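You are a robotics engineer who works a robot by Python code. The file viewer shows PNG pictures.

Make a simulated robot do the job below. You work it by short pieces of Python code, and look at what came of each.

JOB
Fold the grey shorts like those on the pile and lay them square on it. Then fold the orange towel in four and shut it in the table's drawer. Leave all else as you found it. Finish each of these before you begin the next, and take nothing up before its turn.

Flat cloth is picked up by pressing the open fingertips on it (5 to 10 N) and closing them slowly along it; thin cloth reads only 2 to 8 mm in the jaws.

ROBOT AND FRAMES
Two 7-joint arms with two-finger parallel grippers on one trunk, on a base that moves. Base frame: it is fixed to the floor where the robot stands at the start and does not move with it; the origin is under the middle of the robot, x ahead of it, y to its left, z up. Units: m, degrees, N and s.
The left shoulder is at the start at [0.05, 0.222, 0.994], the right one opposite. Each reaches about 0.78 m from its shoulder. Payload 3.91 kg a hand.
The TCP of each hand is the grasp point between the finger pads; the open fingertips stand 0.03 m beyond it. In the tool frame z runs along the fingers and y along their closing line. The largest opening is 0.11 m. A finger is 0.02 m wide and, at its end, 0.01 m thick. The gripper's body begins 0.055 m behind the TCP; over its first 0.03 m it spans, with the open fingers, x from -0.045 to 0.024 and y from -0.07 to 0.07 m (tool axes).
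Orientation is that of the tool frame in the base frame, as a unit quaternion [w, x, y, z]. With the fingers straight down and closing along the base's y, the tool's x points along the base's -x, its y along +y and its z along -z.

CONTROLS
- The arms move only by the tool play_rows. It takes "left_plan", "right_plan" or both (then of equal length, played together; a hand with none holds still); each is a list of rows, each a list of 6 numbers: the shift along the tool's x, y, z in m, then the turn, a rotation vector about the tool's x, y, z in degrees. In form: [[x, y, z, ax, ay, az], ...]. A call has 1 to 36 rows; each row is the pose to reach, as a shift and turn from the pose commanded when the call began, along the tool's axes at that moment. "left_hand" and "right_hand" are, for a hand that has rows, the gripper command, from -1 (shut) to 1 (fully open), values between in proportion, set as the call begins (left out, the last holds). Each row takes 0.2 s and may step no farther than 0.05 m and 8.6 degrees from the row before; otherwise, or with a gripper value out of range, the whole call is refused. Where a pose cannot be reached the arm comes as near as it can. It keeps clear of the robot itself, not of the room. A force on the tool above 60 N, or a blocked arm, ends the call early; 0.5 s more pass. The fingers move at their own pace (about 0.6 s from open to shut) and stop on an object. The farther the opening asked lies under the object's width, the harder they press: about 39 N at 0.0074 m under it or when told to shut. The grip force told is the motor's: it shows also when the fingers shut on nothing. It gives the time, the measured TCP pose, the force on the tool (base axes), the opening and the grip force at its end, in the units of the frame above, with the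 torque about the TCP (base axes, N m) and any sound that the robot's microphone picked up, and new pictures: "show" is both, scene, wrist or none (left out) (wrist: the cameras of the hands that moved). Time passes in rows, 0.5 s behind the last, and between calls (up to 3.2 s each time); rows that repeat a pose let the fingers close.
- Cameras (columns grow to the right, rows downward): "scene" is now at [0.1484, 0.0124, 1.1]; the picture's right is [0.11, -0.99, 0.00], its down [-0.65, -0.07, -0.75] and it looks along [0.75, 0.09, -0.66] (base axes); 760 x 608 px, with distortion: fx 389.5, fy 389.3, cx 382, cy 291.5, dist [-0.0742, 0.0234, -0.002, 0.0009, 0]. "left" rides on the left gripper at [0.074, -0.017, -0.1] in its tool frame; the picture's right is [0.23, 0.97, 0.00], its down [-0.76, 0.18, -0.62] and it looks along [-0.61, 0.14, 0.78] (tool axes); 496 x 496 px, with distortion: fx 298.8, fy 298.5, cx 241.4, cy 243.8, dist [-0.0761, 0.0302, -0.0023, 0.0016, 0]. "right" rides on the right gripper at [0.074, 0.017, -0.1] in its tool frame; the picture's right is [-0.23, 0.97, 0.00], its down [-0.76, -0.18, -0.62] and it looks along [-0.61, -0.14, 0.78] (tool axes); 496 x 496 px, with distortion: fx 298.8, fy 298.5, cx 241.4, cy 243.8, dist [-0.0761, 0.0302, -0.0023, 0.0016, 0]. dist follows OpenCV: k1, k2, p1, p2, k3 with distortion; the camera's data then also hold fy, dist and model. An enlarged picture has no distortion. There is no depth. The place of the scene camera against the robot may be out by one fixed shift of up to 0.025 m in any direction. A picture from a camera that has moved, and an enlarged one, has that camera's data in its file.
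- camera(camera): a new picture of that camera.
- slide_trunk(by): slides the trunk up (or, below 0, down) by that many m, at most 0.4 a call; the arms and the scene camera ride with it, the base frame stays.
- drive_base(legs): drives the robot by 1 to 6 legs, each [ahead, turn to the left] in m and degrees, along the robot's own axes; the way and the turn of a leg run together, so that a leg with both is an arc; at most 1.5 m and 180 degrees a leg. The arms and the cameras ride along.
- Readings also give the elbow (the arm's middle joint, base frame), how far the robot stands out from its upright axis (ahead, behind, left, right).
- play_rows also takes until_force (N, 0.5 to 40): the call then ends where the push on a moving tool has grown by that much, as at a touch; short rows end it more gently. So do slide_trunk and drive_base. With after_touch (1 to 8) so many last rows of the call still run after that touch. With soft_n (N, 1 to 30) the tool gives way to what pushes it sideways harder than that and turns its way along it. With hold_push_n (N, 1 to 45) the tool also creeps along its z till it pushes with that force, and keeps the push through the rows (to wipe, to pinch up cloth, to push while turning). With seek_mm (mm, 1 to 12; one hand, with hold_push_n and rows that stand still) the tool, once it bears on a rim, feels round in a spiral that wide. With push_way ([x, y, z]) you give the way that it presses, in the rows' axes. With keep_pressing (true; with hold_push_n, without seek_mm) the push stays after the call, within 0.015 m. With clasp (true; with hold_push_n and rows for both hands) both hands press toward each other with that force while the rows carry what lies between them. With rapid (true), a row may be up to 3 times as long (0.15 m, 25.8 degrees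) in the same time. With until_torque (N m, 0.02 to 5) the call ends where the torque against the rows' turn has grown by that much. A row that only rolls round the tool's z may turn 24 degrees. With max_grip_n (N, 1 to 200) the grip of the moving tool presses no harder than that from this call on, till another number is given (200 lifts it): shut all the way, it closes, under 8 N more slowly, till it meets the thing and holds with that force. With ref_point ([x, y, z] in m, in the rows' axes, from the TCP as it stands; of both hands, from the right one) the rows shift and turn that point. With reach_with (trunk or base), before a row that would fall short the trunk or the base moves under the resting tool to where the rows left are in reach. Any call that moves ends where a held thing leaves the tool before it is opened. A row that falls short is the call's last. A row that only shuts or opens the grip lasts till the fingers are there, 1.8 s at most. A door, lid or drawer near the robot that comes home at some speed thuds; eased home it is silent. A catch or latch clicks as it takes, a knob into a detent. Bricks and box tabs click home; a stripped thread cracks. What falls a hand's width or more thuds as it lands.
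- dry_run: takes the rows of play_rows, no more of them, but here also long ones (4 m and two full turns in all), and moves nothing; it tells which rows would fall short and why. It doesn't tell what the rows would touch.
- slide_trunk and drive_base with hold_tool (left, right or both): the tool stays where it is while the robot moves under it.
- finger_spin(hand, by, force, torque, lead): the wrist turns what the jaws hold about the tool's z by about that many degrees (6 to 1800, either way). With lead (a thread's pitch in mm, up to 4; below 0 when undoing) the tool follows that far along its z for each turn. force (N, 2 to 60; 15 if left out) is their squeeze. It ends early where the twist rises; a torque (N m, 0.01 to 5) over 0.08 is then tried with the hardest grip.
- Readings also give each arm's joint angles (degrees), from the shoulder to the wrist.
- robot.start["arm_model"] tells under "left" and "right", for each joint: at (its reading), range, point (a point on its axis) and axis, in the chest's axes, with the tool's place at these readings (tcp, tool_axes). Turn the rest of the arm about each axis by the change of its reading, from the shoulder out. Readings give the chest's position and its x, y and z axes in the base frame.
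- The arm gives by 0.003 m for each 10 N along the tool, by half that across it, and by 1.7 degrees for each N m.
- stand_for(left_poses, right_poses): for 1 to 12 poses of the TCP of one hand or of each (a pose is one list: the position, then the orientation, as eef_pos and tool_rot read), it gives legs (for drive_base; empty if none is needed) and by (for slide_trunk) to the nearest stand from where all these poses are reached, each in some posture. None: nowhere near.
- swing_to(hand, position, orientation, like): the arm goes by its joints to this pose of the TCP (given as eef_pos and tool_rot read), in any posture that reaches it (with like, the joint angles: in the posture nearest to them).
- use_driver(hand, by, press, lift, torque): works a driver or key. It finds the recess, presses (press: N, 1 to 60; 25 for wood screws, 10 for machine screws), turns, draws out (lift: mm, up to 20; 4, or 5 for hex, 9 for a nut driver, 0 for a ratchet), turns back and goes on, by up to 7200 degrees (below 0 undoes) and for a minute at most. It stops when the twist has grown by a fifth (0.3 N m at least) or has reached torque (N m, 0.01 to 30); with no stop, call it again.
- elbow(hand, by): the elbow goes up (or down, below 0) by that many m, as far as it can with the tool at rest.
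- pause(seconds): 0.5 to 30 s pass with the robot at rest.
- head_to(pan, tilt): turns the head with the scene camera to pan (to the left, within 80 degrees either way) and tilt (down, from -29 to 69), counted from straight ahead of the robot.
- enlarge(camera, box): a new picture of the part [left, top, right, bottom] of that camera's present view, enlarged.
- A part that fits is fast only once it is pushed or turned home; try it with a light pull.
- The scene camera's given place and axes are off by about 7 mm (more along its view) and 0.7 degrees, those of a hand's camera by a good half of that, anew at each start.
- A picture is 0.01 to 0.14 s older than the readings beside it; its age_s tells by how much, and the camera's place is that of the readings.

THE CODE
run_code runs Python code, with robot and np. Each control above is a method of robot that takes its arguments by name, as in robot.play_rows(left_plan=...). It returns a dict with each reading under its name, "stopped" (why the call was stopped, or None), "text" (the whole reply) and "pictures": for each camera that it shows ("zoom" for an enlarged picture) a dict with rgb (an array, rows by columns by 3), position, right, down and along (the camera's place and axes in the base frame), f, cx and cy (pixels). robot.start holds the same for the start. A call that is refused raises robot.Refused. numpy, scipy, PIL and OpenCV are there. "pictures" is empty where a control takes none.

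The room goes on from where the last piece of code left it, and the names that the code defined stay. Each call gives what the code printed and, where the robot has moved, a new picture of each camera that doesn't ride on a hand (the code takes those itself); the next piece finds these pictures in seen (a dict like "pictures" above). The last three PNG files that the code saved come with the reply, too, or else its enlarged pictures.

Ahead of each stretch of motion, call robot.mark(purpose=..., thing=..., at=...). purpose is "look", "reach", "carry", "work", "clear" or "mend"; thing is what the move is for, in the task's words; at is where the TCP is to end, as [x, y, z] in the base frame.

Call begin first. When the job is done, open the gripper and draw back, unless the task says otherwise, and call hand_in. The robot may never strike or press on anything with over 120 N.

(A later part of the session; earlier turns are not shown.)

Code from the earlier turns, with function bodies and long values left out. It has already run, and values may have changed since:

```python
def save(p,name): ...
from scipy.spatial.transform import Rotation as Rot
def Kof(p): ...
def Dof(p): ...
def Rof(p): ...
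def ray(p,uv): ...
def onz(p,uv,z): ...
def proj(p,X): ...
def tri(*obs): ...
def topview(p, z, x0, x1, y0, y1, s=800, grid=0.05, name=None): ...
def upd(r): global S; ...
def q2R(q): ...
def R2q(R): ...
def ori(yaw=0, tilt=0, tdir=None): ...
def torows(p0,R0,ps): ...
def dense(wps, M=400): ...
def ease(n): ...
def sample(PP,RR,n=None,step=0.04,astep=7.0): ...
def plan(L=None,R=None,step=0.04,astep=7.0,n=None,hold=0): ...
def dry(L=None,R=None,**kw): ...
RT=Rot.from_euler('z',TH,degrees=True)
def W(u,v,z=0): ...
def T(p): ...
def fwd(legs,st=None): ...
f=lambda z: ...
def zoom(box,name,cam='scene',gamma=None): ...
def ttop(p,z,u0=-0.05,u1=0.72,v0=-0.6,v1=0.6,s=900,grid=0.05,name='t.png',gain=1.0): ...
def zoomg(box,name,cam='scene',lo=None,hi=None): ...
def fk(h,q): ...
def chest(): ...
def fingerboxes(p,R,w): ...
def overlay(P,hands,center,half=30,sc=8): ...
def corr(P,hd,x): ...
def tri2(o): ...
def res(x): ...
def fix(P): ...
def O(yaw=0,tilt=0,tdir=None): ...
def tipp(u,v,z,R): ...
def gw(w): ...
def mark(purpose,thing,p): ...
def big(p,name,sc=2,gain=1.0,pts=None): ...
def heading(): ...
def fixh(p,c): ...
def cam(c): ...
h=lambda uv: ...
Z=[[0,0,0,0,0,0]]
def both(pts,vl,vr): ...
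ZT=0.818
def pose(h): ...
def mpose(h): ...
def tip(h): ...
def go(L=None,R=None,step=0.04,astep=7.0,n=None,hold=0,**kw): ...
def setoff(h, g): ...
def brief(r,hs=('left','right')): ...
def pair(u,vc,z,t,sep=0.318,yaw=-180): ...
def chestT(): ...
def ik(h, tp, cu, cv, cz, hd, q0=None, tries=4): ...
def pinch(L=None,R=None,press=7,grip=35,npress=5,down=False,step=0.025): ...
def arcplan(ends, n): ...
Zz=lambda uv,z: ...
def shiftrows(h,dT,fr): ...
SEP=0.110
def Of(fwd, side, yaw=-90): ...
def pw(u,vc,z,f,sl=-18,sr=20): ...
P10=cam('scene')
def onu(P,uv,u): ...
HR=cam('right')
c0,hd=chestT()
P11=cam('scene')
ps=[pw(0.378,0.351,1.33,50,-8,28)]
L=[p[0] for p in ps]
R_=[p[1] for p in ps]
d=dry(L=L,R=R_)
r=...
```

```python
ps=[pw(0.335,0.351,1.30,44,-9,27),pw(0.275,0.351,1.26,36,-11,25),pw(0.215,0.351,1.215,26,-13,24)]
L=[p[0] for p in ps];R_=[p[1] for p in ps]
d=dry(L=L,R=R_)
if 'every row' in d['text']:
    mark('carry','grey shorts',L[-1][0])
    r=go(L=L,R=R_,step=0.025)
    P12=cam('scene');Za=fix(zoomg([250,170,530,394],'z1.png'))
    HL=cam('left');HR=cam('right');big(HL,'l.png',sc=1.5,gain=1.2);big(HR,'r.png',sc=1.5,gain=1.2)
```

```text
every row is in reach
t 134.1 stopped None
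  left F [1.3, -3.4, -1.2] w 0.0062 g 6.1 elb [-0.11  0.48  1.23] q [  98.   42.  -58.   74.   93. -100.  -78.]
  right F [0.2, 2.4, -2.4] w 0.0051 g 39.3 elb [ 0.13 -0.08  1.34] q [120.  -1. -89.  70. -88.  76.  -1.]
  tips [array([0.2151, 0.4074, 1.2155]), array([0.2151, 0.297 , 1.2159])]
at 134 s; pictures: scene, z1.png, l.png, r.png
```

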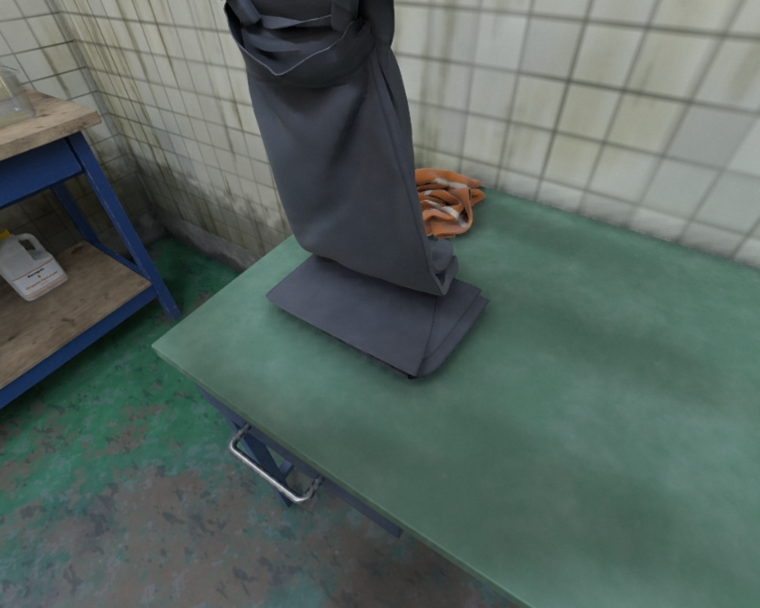

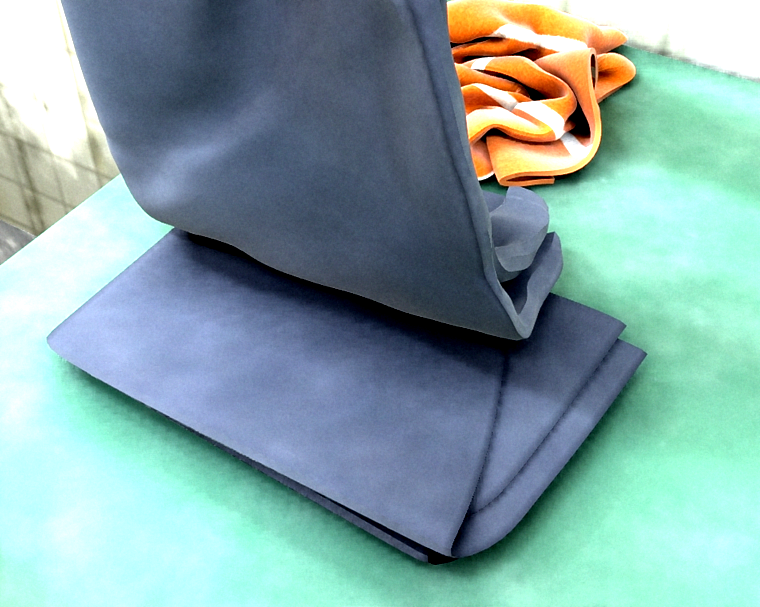

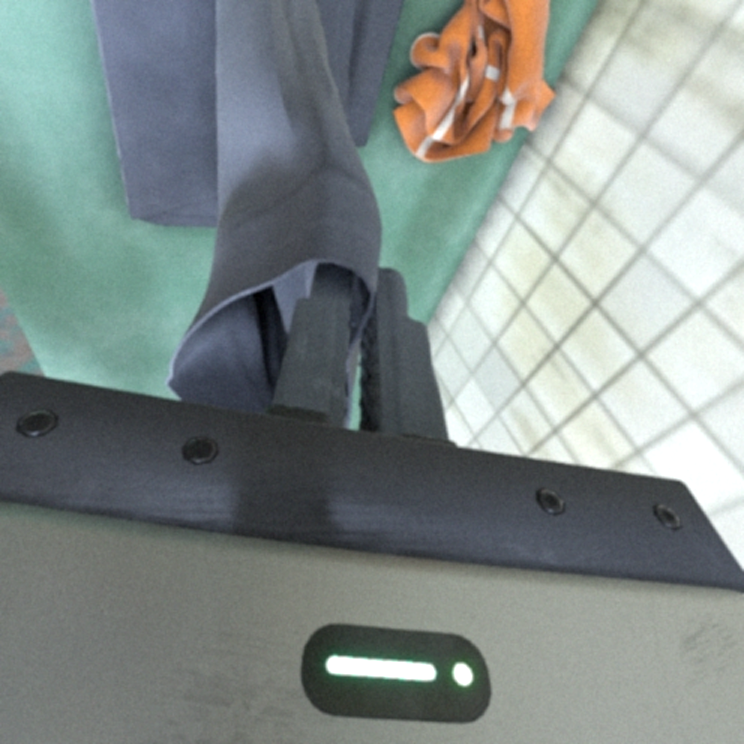

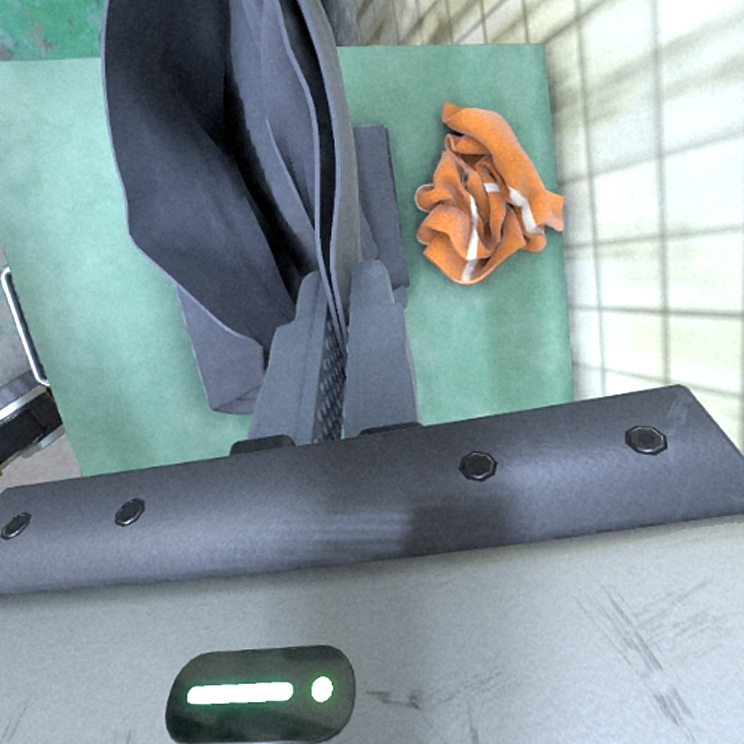

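```python
for n,uv in dict(low=(555,233),up=(515,187),up2=(548,205),bendR=(525,340),bendL=(160,220)).items(): print(n,[np.round(T(onz(Za,uv,z)),3) for z in(0.85,0.865,0.88)])
print(T(onz(Za,[(50,340),(455,555),(626,326)],0.846)))
Zb=fix(zoomg([400,220,500,310],'z1.png')); Zl=fixh(zoomg([100,0,300,170],'z2.png','left'),'left'); Zr=fixh(zoomg([200,60,320,230],'z3.png','right'),'right')
```

```text
low [array([0.396, 0.225, 0.85 ]), array([0.378, 0.219, 0.865]), array([0.361, 0.213, 0.88 ])]
up [array([0.427, 0.268, 0.85 ]), array([0.409, 0.26 , 0.865]), array([0.39 , 0.253, 0.88 ])]
up2 [array([0.42, 0.24, 0.85]), array([0.402, 0.234, 0.865]), array([0.383, 0.228, 0.88 ])]
bendR [array([0.297, 0.201, 0.85 ]), array([0.283, 0.196, 0.865]), array([0.269, 0.191, 0.88 ])]
bendL [array([0.277, 0.456, 0.85 ]), array([0.264, 0.442, 0.865]), array([0.25 , 0.428, 0.88 ])]
[[0.1594 0.4447 0.846 ]
 [0.1495 0.17   0.846 ]
 [0.3419 0.1552 0.846 ]]
at 134 s; pictures: z1.png, z2.png, z3.png
```

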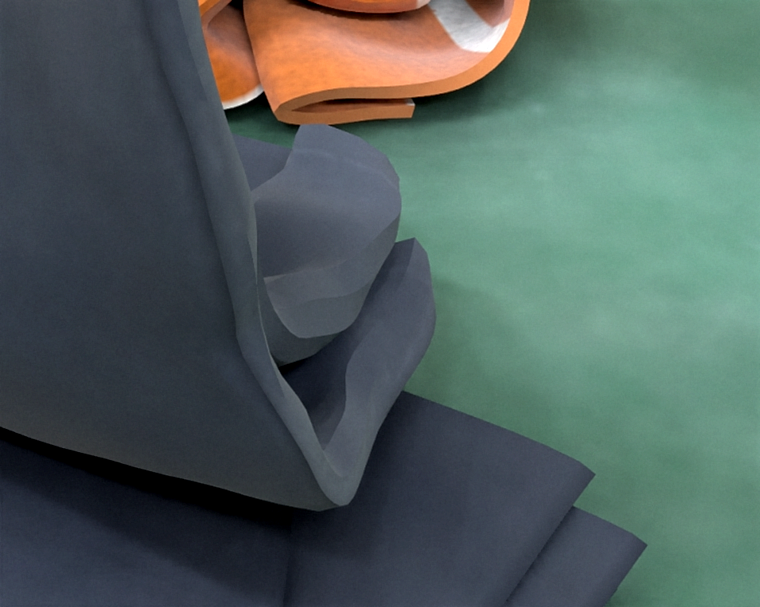

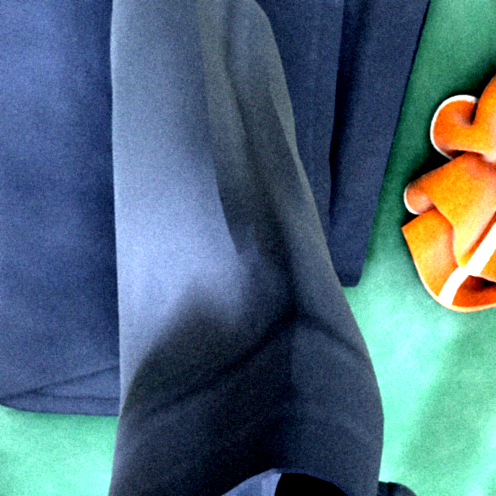

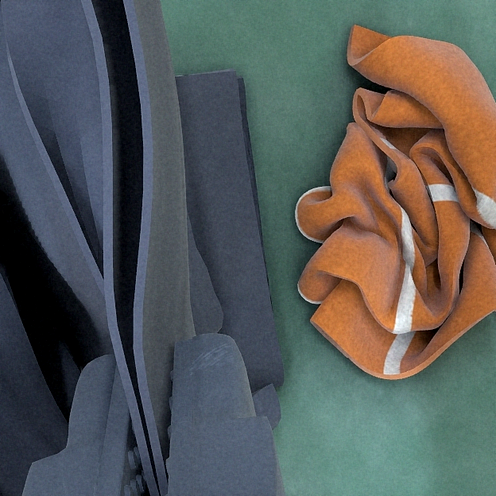

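```python
ps=[pw(0.165,0.349,1.20,20,-14,23),pw(0.115,0.347,1.155,14,-15,22)]
L=[p[0] for p in ps];R_=[p[1] for p in ps]
d=dry(L=L,R=R_)
if 'every row' in d['text']:
    mark('carry','grey shorts',L[-1][0])
    r=go(L=L,R=R_,step=0.02)
    P12=cam('scene');Za=fix(zoomg([250,170,530,394],'z1.png'))
    HL=cam('left');HR=cam('right');big(HL,'l.png',sc=2,gain=1.2);big(HR,'r.png',sc=2,gain=1.2)
```

```text
every row is in reach
t 136.8 stopped None
  left F [0.0, -0.8, -0.7] w 0.0062 g 5.4 elb [-0.17  0.51  1.2 ] q [  91.   57.  -57.   94.  103. -105.  -69.]
  right F [-0.7, 1.4, -1.5] w 0.0051 g 39.0 elb [ 0.13 -0.07  1.33] q [118.  -2. -88.  83. -82.  76.  16.]
  tips [array([0.1148, 0.4017, 1.1548]), array([0.1147, 0.2916, 1.1554])]
at 137 s; pictures: scene, z1.png, l.png, r.png
```

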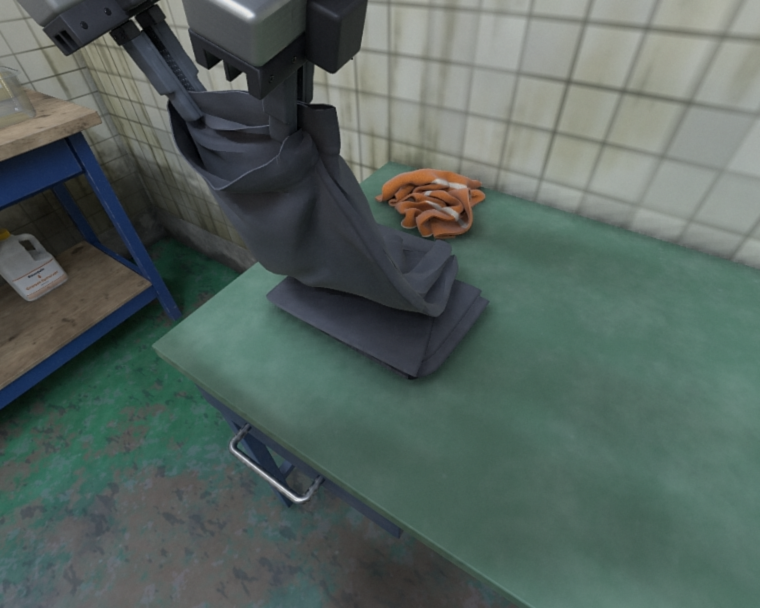

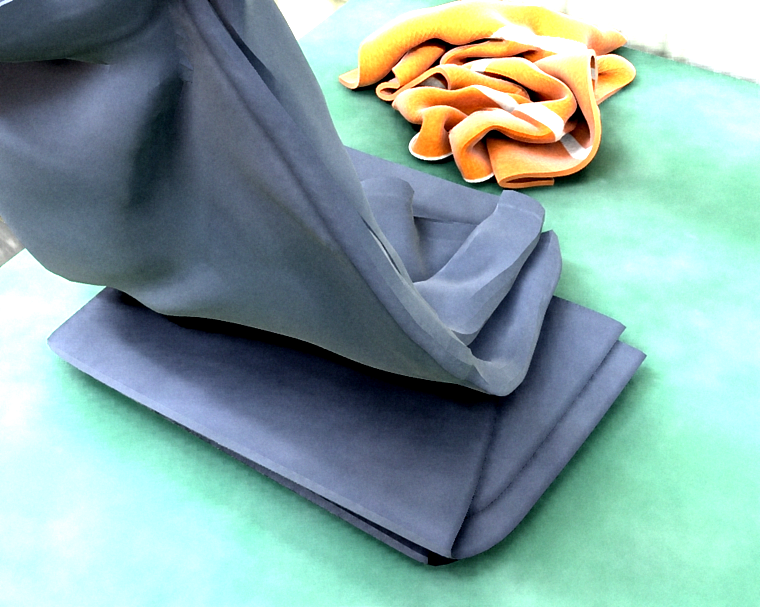

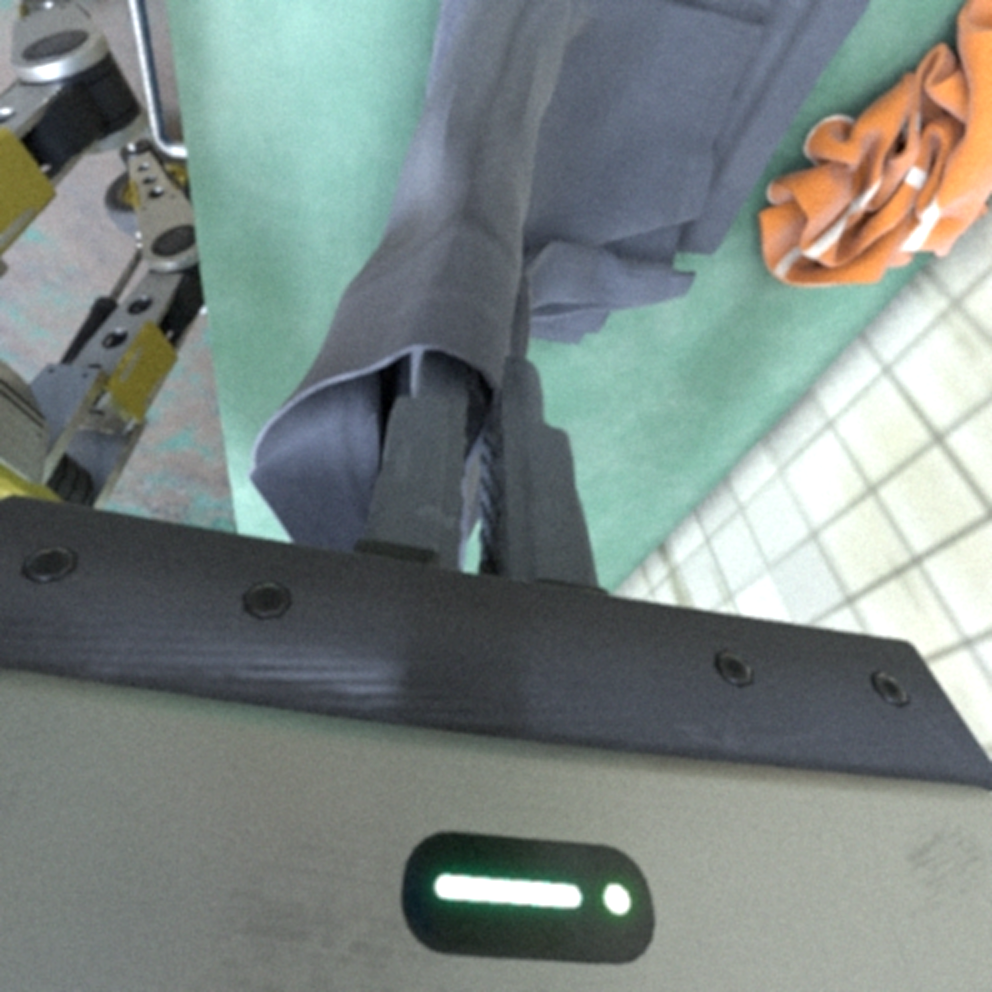

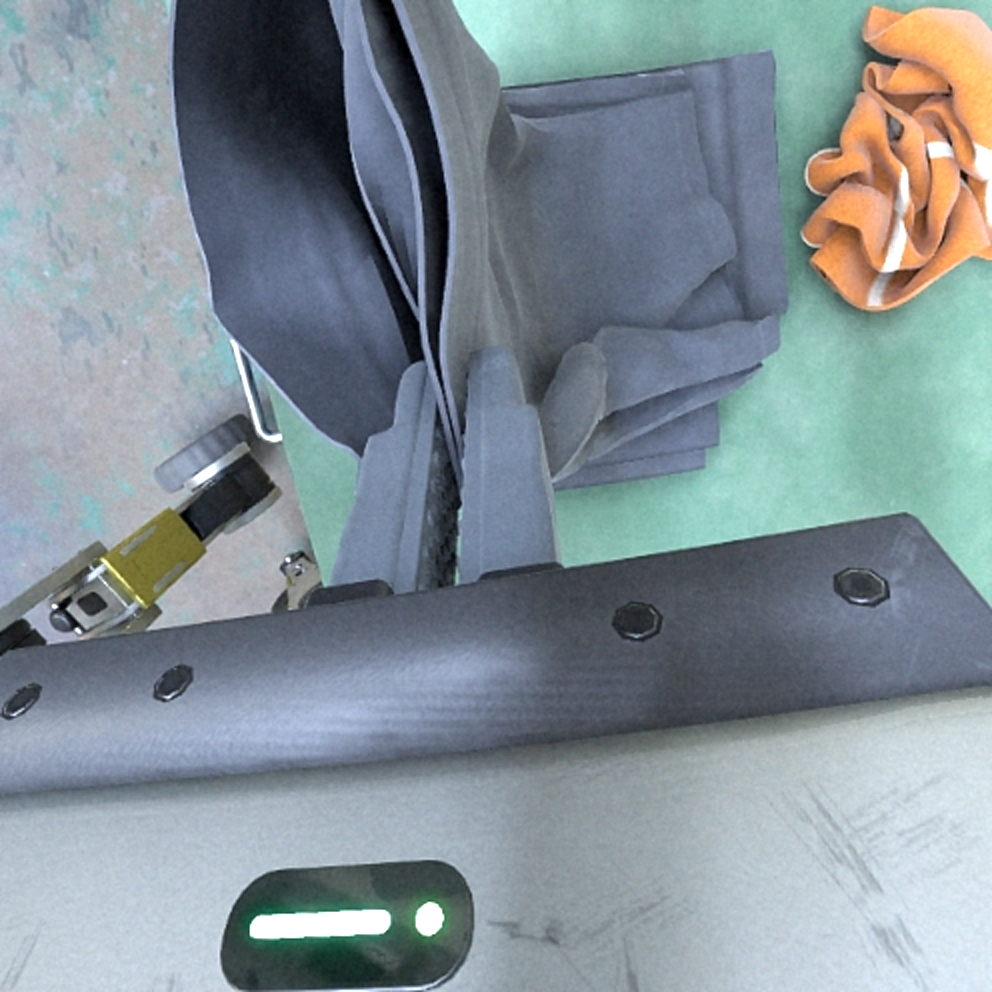

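```python
def pt(u,vc,z,f,sl,sr,th=0,psi=0):
    G=Rot.from_euler('z',-psi,degrees=True)*Rot.from_euler('x',-th,degrees=True)
    d=G.apply([0,SEP/2,0]); c=np.array([u,vc,z])
    Y=RT*Rot.from_euler('z',-psi,degrees=True)*RT.inv()
    return tipp(*(c+d),Y*Of(f,sl)),tipp(*(c-d),Y*Of(f,sr))
ps=[pt(0.21,0.335,1.25,26,-16,22,4,3),pt(0.29,0.305,1.33,40,-20,21,9,8),pt(0.325,0.278,1.355,46,-22,20,13,12)]
L=[p[0] for p in ps];R_=[p[1] for p in ps]
d=dry(L=L,R=R_)
if 'every row' in d['text']:
    mark('mend','grey shorts',L[-1][0])
    r=go(L=L,R=R_,step=0.025,hold=3)
    P12=cam('scene');Za=fix(zoomg([280,0,600,330],'z1.png'))
    HL=cam('left');HR=cam('right');big(HL,'l.png',sc=1.5,gain=1.2);big(HR,'r.png',sc=1.5,gain=1.2)
```

```text
left hand would fall short: row 9 (row 9: the arm is stretched; short by 0.009 m and 1.0 degrees; the last pose is in reach with the trunk moved by 0.05 m; with reach_with the robot looks for a place from which the rows are in reach)
at 137 s; pictures: scene
```

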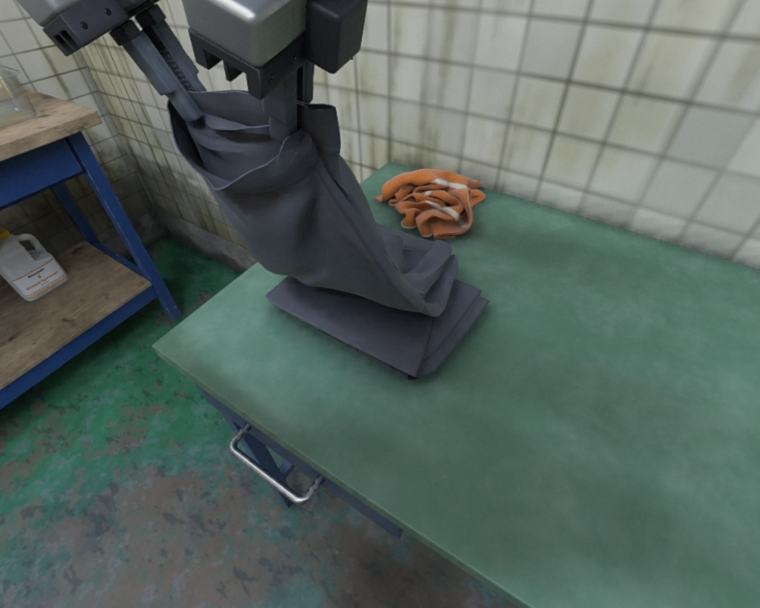

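```python
ps=[pt(0.21,0.335,1.25,28,-16,22,4,3),pt(0.29,0.305,1.33,45,-18,22,9,8),pt(0.325,0.278,1.355,53,-18,22,13,12)]
L=[p[0] for p in ps];R_=[p[1] for p in ps]
d=dry(L=L,R=R_)
if 'every row' in d['text']:
    mark('mend','grey shorts',L[-1][0])
    r=go(L=L,R=R_,step=0.025,hold=3)
    P12=cam('scene');Za=fix(zoomg([280,0,600,330],'z1.png'))
    HL=cam('left');HR=cam('right');big(HL,'l.png',sc=1.5,gain=1.2);big(HR,'r.png',sc=1.5,gain=1.2)
```

```text
every row is in reach
t 140.2 stopped None
  left F [-0.4, -0.6, -0.1] w 0.0062 g 5.5 elb [-0.03  0.4   1.29] q [ 108.   20.  -51.   40.   94.  -84. -104.]
  right F [0.8, 2.9, -5.1] w 0.0051 g 38.7 elb [ 0.09 -0.09  1.39] q [134.  -2. -96.  56. -99.  82. -12.]
  tips [array([0.3357, 0.3307, 1.3434]), array([0.3143, 0.226 , 1.3673])]
at 141 s; pictures: scene, z1.png, l.png, r.png
```

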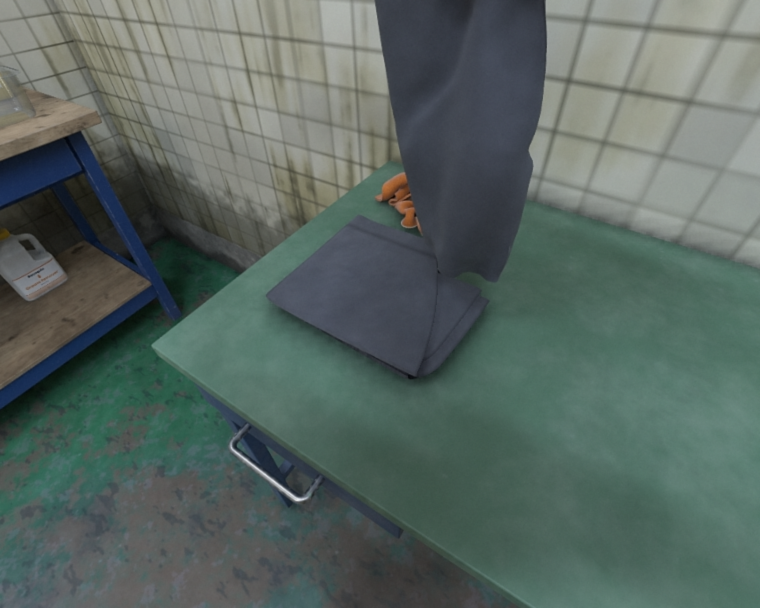

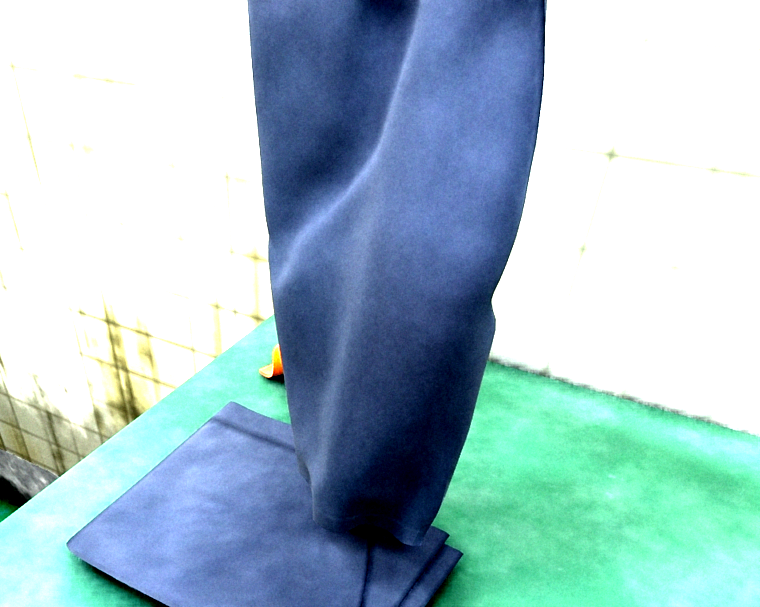

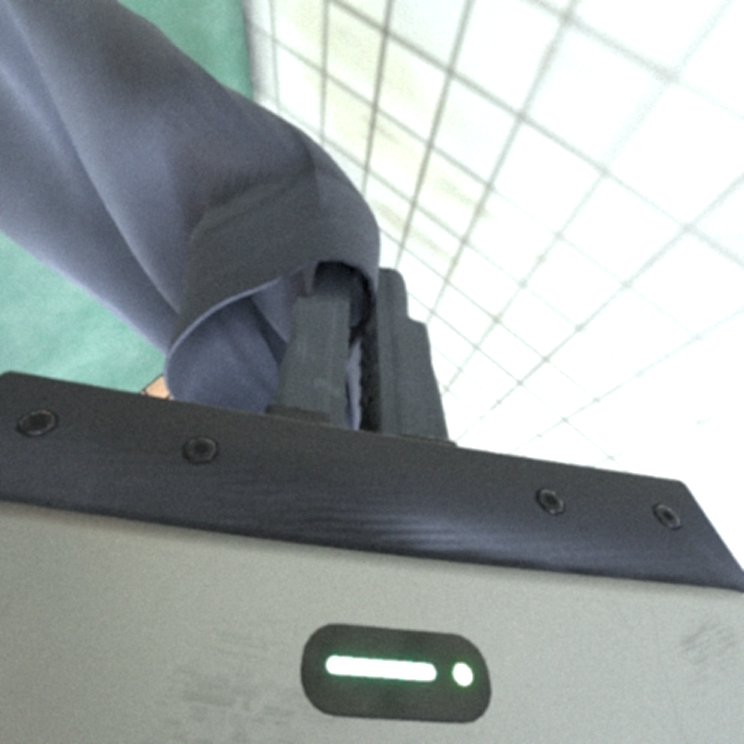

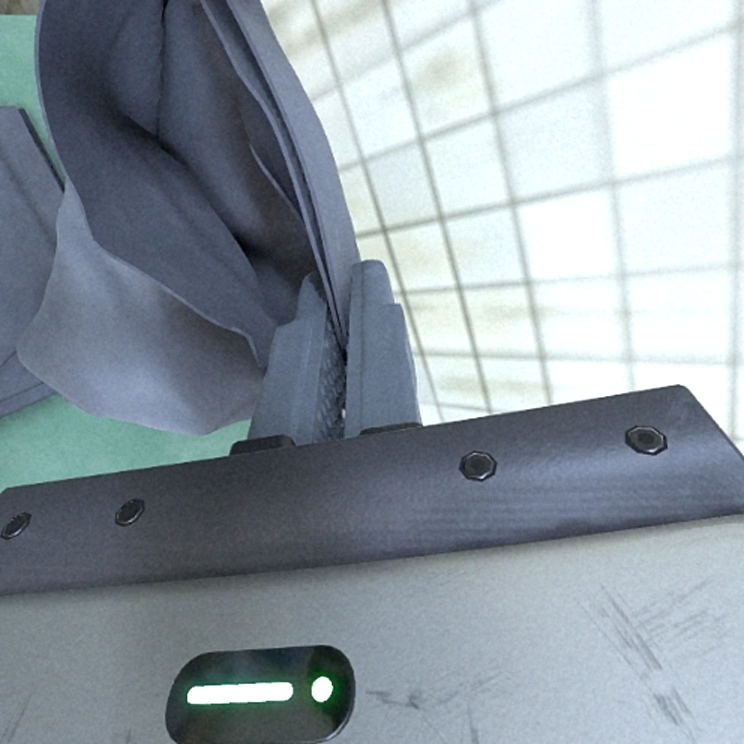

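```python
mark('mend','grey shorts',W(0.38,0.07,1.38))
r=upd(robot.drive_base(legs=[[0,-20]])); print(chestT(),tip('left'),tip('right'))
r=upd(robot.head_to(pan=-8,tilt=48))
ps=[pt(0.445,-0.10,1.315,56,-20,22,-4,0)]
L=[p[0] for p in ps];R_=[p[1] for p in ps]
d=dry(L=L,R=R_)
if 'every row' in d['text']:
    mark('mend','grey shorts',L[-1][0])
    r=go(L=L,R=R_,step=0.025,hold=2)
    P12=cam('scene');Za=fix(zoomg([250,0,570,280],'z1.png'))
```

```text
(array([-0.2284,  0.0034,  1.1878]), np.float64(-0.19339586995273628)) [0.4137 0.1187 1.3436] [0.3573 0.0273 1.3671]
every row is in reach
t 147.2 stopped None
  left F [0.1, -1.3, -1.1] w 0.0062 g 5.8 elb [0.1  0.21 1.29] q [109.   2. -68.  49.  64. -66. -51.]
  right F [-1.3, 1.2, -3.3] w 0.0051 g 39.3 elb [ 0.05 -0.37  1.3 ] q [116.  34. -87.  66. -86.  56. -66.]
  tips [array([ 0.445 , -0.045 ,  1.3187]), array([ 0.4453, -0.1542,  1.3124])]
at 147 s; pictures: scene, z1.png
```

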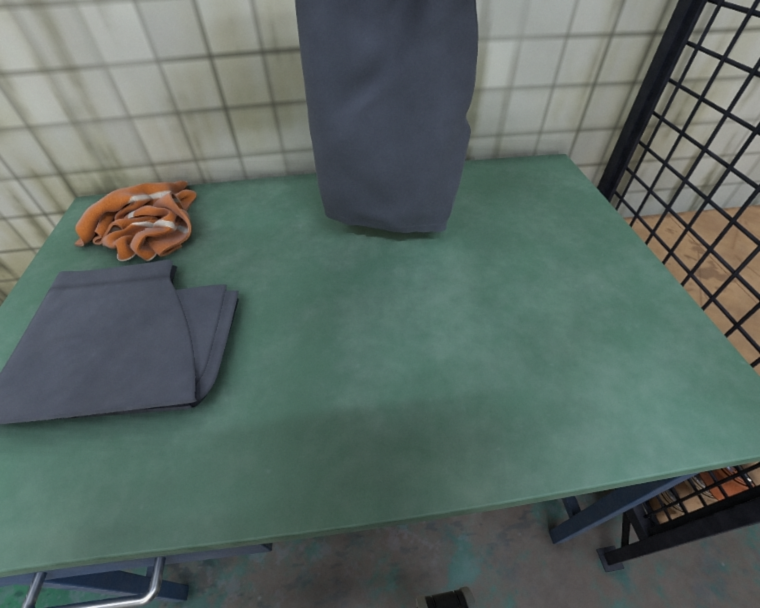

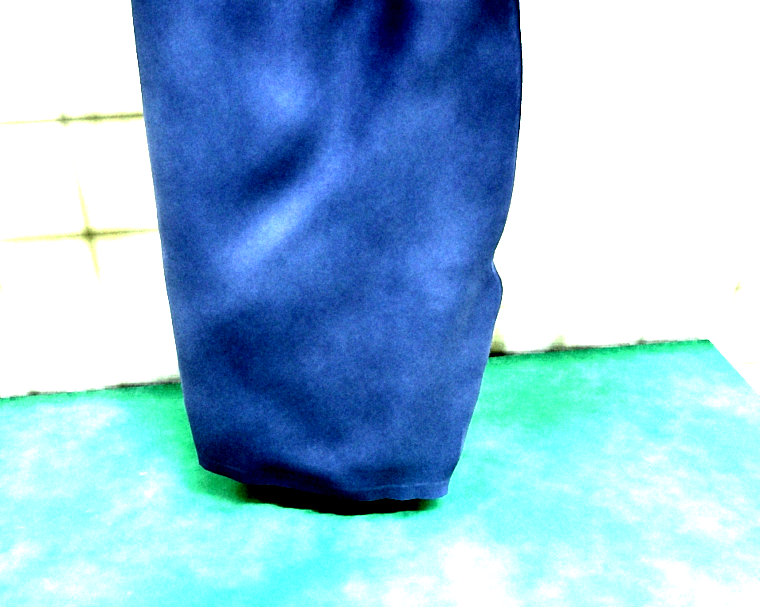

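```python
ps=[pt(0.40,-0.095,1.275,50,-20,22,-4,0),pt(0.29,-0.075,1.20,36,-20,22,-3,0),pt(0.16,-0.055,1.10,18,-20,22,-1,0),pt(0.07,-0.045,0.99,8,-22,22,0,0)]
L=[p[0] for p in ps];R_=[p[1] for p in ps]
d=dry(L=L,R=R_)
if 'every row' in d['text']:
    mark('mend','grey shorts',L[-1][0])
    r=go(L=L,R=R_,step=0.03)
    HL=cam('left');HR=cam('right');big(HL,'l.png',sc=1.5,gain=1.2);big(HR,'r.png',sc=1.5,gain=1.2)
```

```text
every row is in reach
t 154.1 stopped None
  left F [1.4, -1.7, -1.3] w 0.0059 g 5.0 elb [0.08 0.37 1.13] q [ 75.  33. -75. 136.  74. -84.   9.]
  right F [0.4, 1.8, -0.3] w 0.0051 g 38.8 elb [-0.02 -0.47  1.23] q [ 104.   59. -104.  143.  -92.   61.   -8.]
  tips [array([0.0695, 0.0109, 0.9905]), array([ 0.0695, -0.1014,  0.9909])]
at 154 s; pictures: scene, l.png, r.png
```

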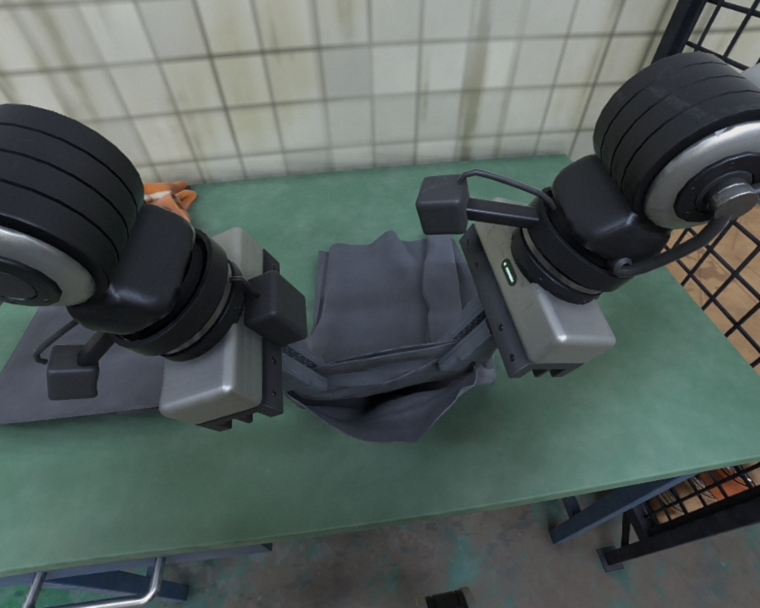

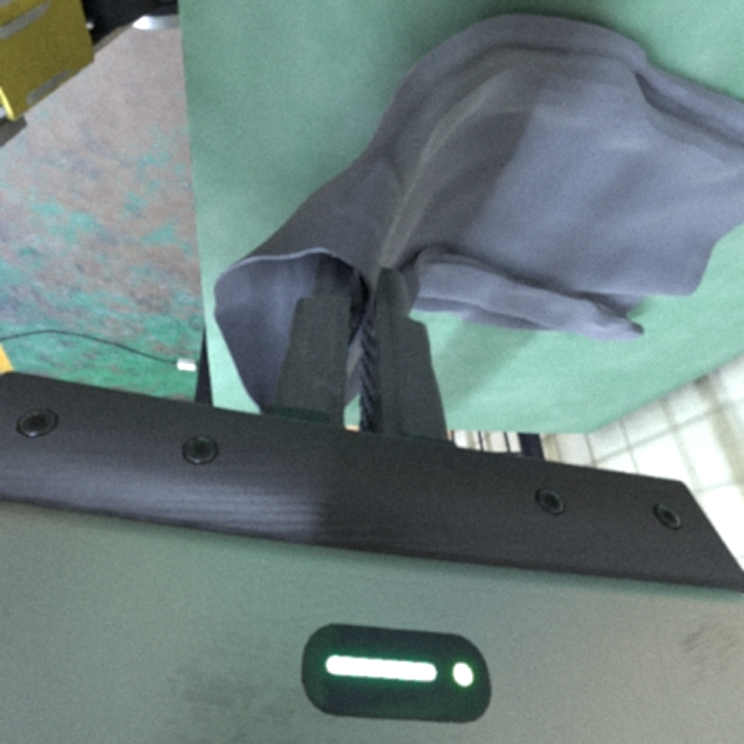

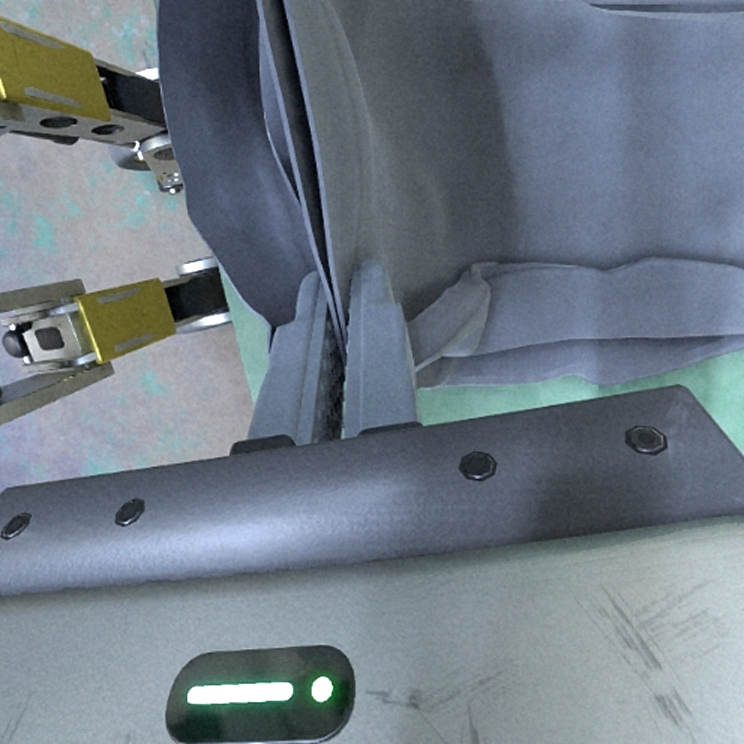

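```python
ps=[pt(0.035,-0.043,0.915,2,-22,22,0,0),pt(0.025,-0.042,0.84,0,-22,22,0,0)]
L=[p[0] for p in ps];R_=[p[1] for p in ps]
d=dry(L=L,R=R_)
if 'every row' in d['text']:
    mark('mend','grey shorts',L[-1][0])
    r=go(L=L,R=R_,step=0.025)
    r=upd(robot.play_rows(right_plan=Z*2,right_hand=gw(0.06)))
    Rw=[tipp(0.03,-0.115,0.90,Of(0,22)),tipp(0.12,-0.27,0.96,O(-125,15,40))]
    r=go(R=Rw)
    P13=cam('scene'); ttop(P13,ZT+0.012,u0=-0.08,u1=0.55,v0=-0.35,v1=0.15,s=1400,gain=1.5)
    HL=cam('left');HR=cam('right');big(HL,'l.png',sc=1.5,gain=1.2);big(HR,'r.png',sc=1.5,gain=1.2)
```

```text
right hand would fall short: row 2 (row 2: joint 4 at its end (1 is at the shoulder); short by 0.012 m and 1.0 degrees; another posture of the arm reaches the last pose; with reach_with the robot looks for a place from which the rows are in reach)
at 154 s; pictures: scene
```

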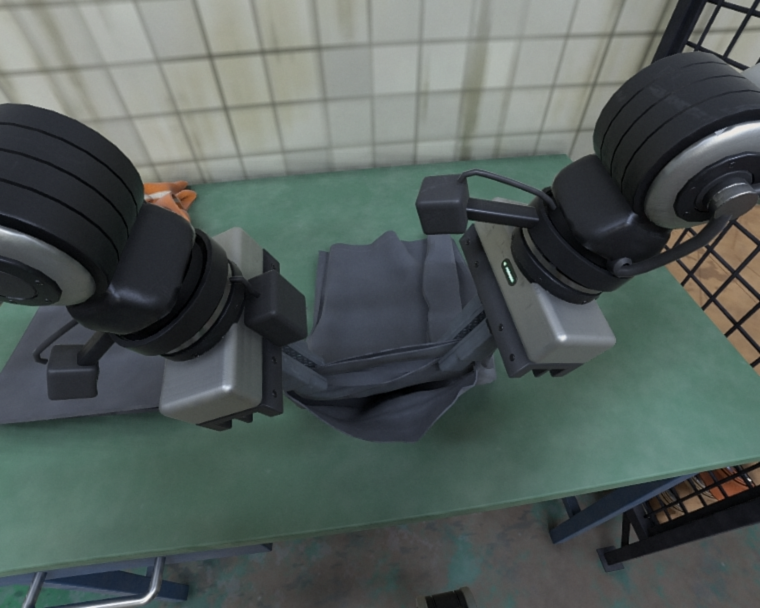

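```python
ps=[pt(0.045,-0.043,0.925,-3,-22,20,0,0),pt(0.025,-0.042,0.84,-1,-22,20,0,0)]
L=[p[0] for p in ps];R_=[p[1] for p in ps]
d=dry(L=L,R=R_,step=0.025)
if 'every row' in d['text']:
    mark('mend','grey shorts',L[-1][0])
    r=go(L=L,R=R_,step=0.025)
    r=upd(robot.play_rows(right_plan=Z*2,right_hand=gw(0.06)))
    Rw=[tipp(0.04,-0.112,0.90,Of(-3,18)),tipp(0.15,-0.27,0.96,O(-125,12,30))]
    d=dry(R=Rw)
    r=go(R=Rw)
    P13=cam('scene'); ttop(P13,ZT+0.012,u0=-0.08,u1=0.55,v0=-0.35,v1=0.15,s=1400,gain=1.5)
    HL=cam('left');HR=cam('right');big(HL,'l.png',sc=1.5,gain=1.2);big(HR,'r.png',sc=1.5,gain=1.2)
```

```text
every row is in reach
t 156.6 stopped None
  left F [1.0, -1.1, 2.2] w 0.0059 g 5.1 elb [0.03 0.39 1.05] q [ 55.  36. -90. 130.  55. -70.   3.]
  right F [0.0, 1.1, 3.9] w 0.0051 g 39.0 elb [ 0.02 -0.44  1.15] q [  81.   51. -118.  136. -119.   51.    1.]
  tips [array([0.0253, 0.0138, 0.8412]), array([ 0.0241, -0.0966,  0.8418])]
every row is in reach
t 160.3 stopped None
  right F [0.0, 2.5, -1.3] w 0.0601 g 0.0 elb [-0.09 -0.5   1.21] q [ 103.   75. -108.  126.  -95.   72.   -4.]
  tips [array([ 0.1506, -0.2711,  0.9569])]
at 160 s; pictures: scene, t.png, l.png, r.png
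```

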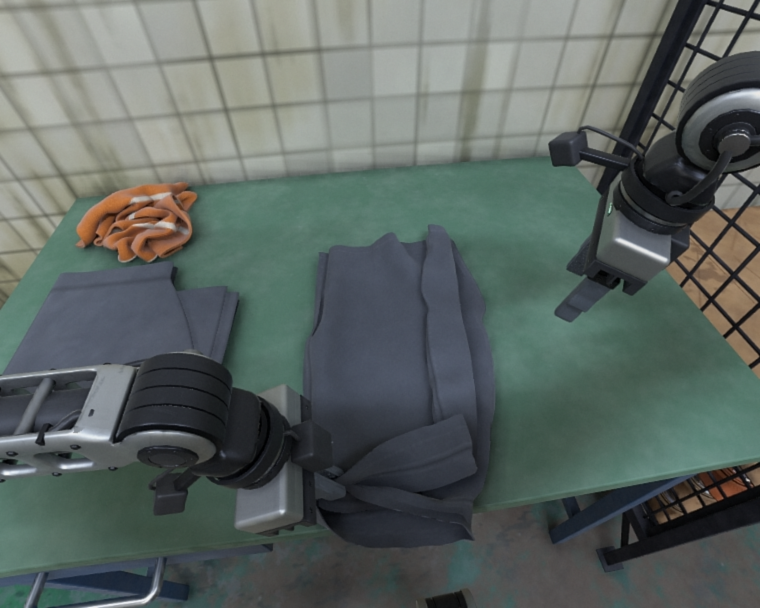

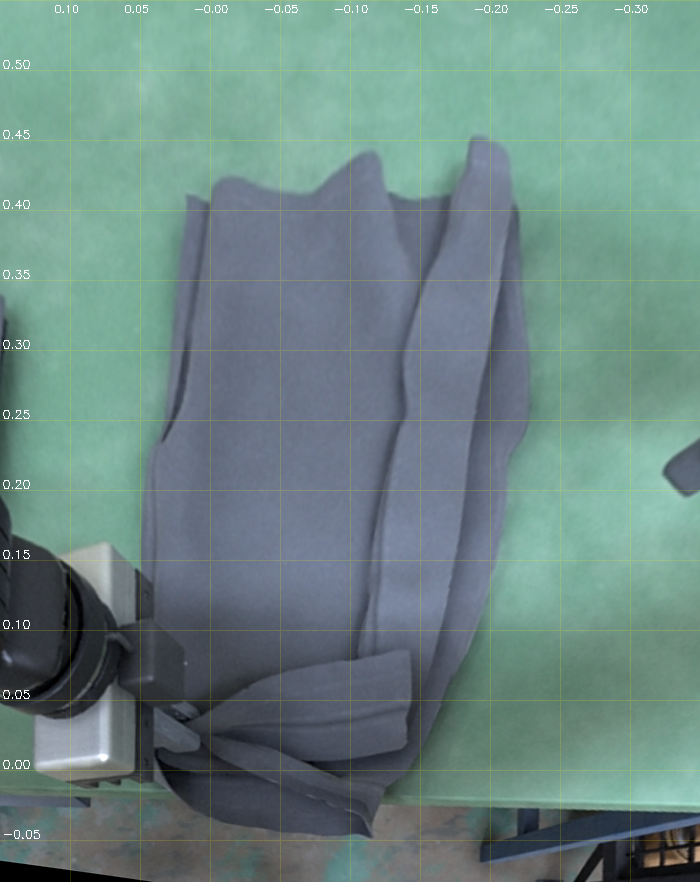

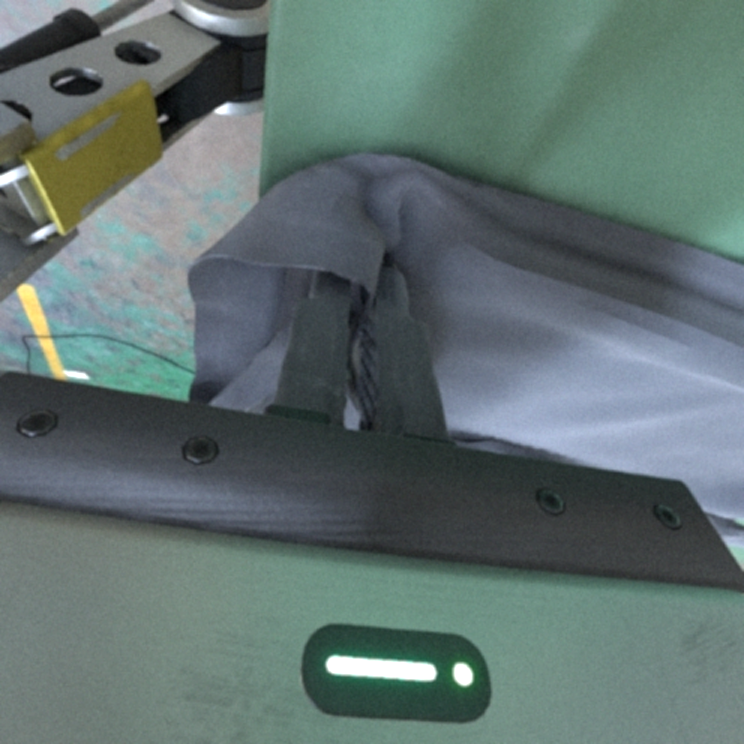

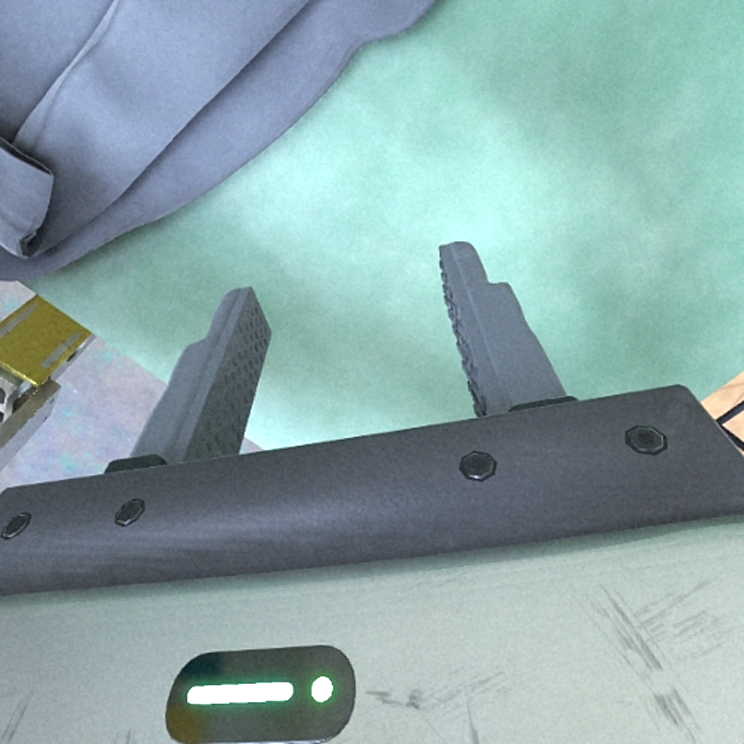

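```python
Za=fix(zoomg([300,380,520,556],'z1.png')); Zb=fix(zoomg([300,215,520,435],'z2.png'))
Zr=fixh(zoomg([0,0,300,220],'z3.png','right'),'right')
```

```text
at 160 s; pictures: z1.png, z2.png, z3.png
```

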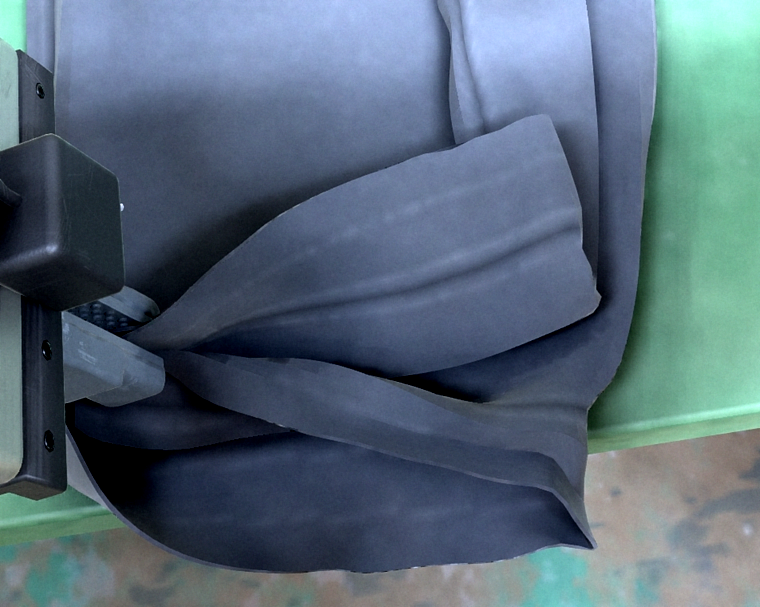

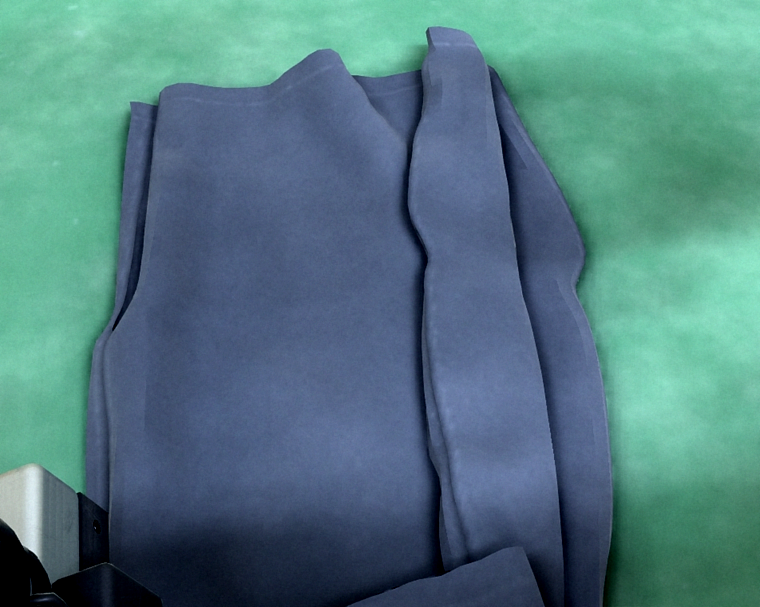

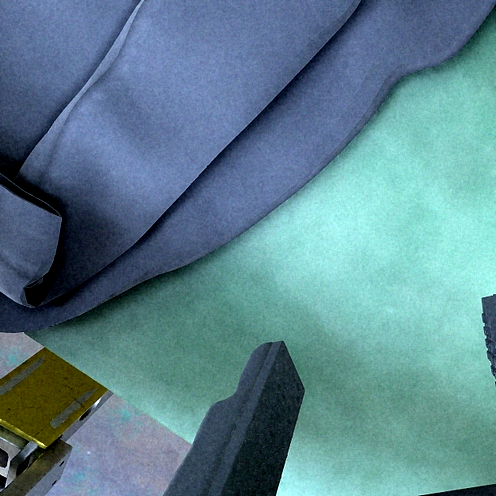

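```python
Rb=Of(-3,12,-180)
Rw=[tipp(0.14,-0.12,0.90,Of(3,12,-165)),tipp(0.115,-0.092,0.838,Rb),tipp(0.06,-0.10,0.838,Rb),tipp(0.005,-0.108,0.84,Rb),tipp(-0.015,-0.112,0.843,Of(-6,12,-180)),tipp(0.03,-0.16,0.895,Of(-6,8,-180)),tipp(0.13,-0.2,0.93,Of(3,8,-180))]
d=dry(R=Rw,step=0.025)
if 'every row' in d['text']:
    mark('mend','grey shorts',Rw[4][0])
    r=go(R=Rw,step=0.025,right_hand=gw(0.03))
    HR=cam('right');big(HR,'r.png',sc=1.5,gain=1.2)
```

```text
every row is in reach
t 165.8 stopped None
  right F [-1.0, 2.2, 0.5] w 0.03 g 0.0 elb [-0.03 -0.47  1.21] q [  99.   62. -110.  126.  -93.   70.   63.]
  tips [array([ 0.1295, -0.1997,  0.9301])]
at 166 s; pictures: scene, r.png
```

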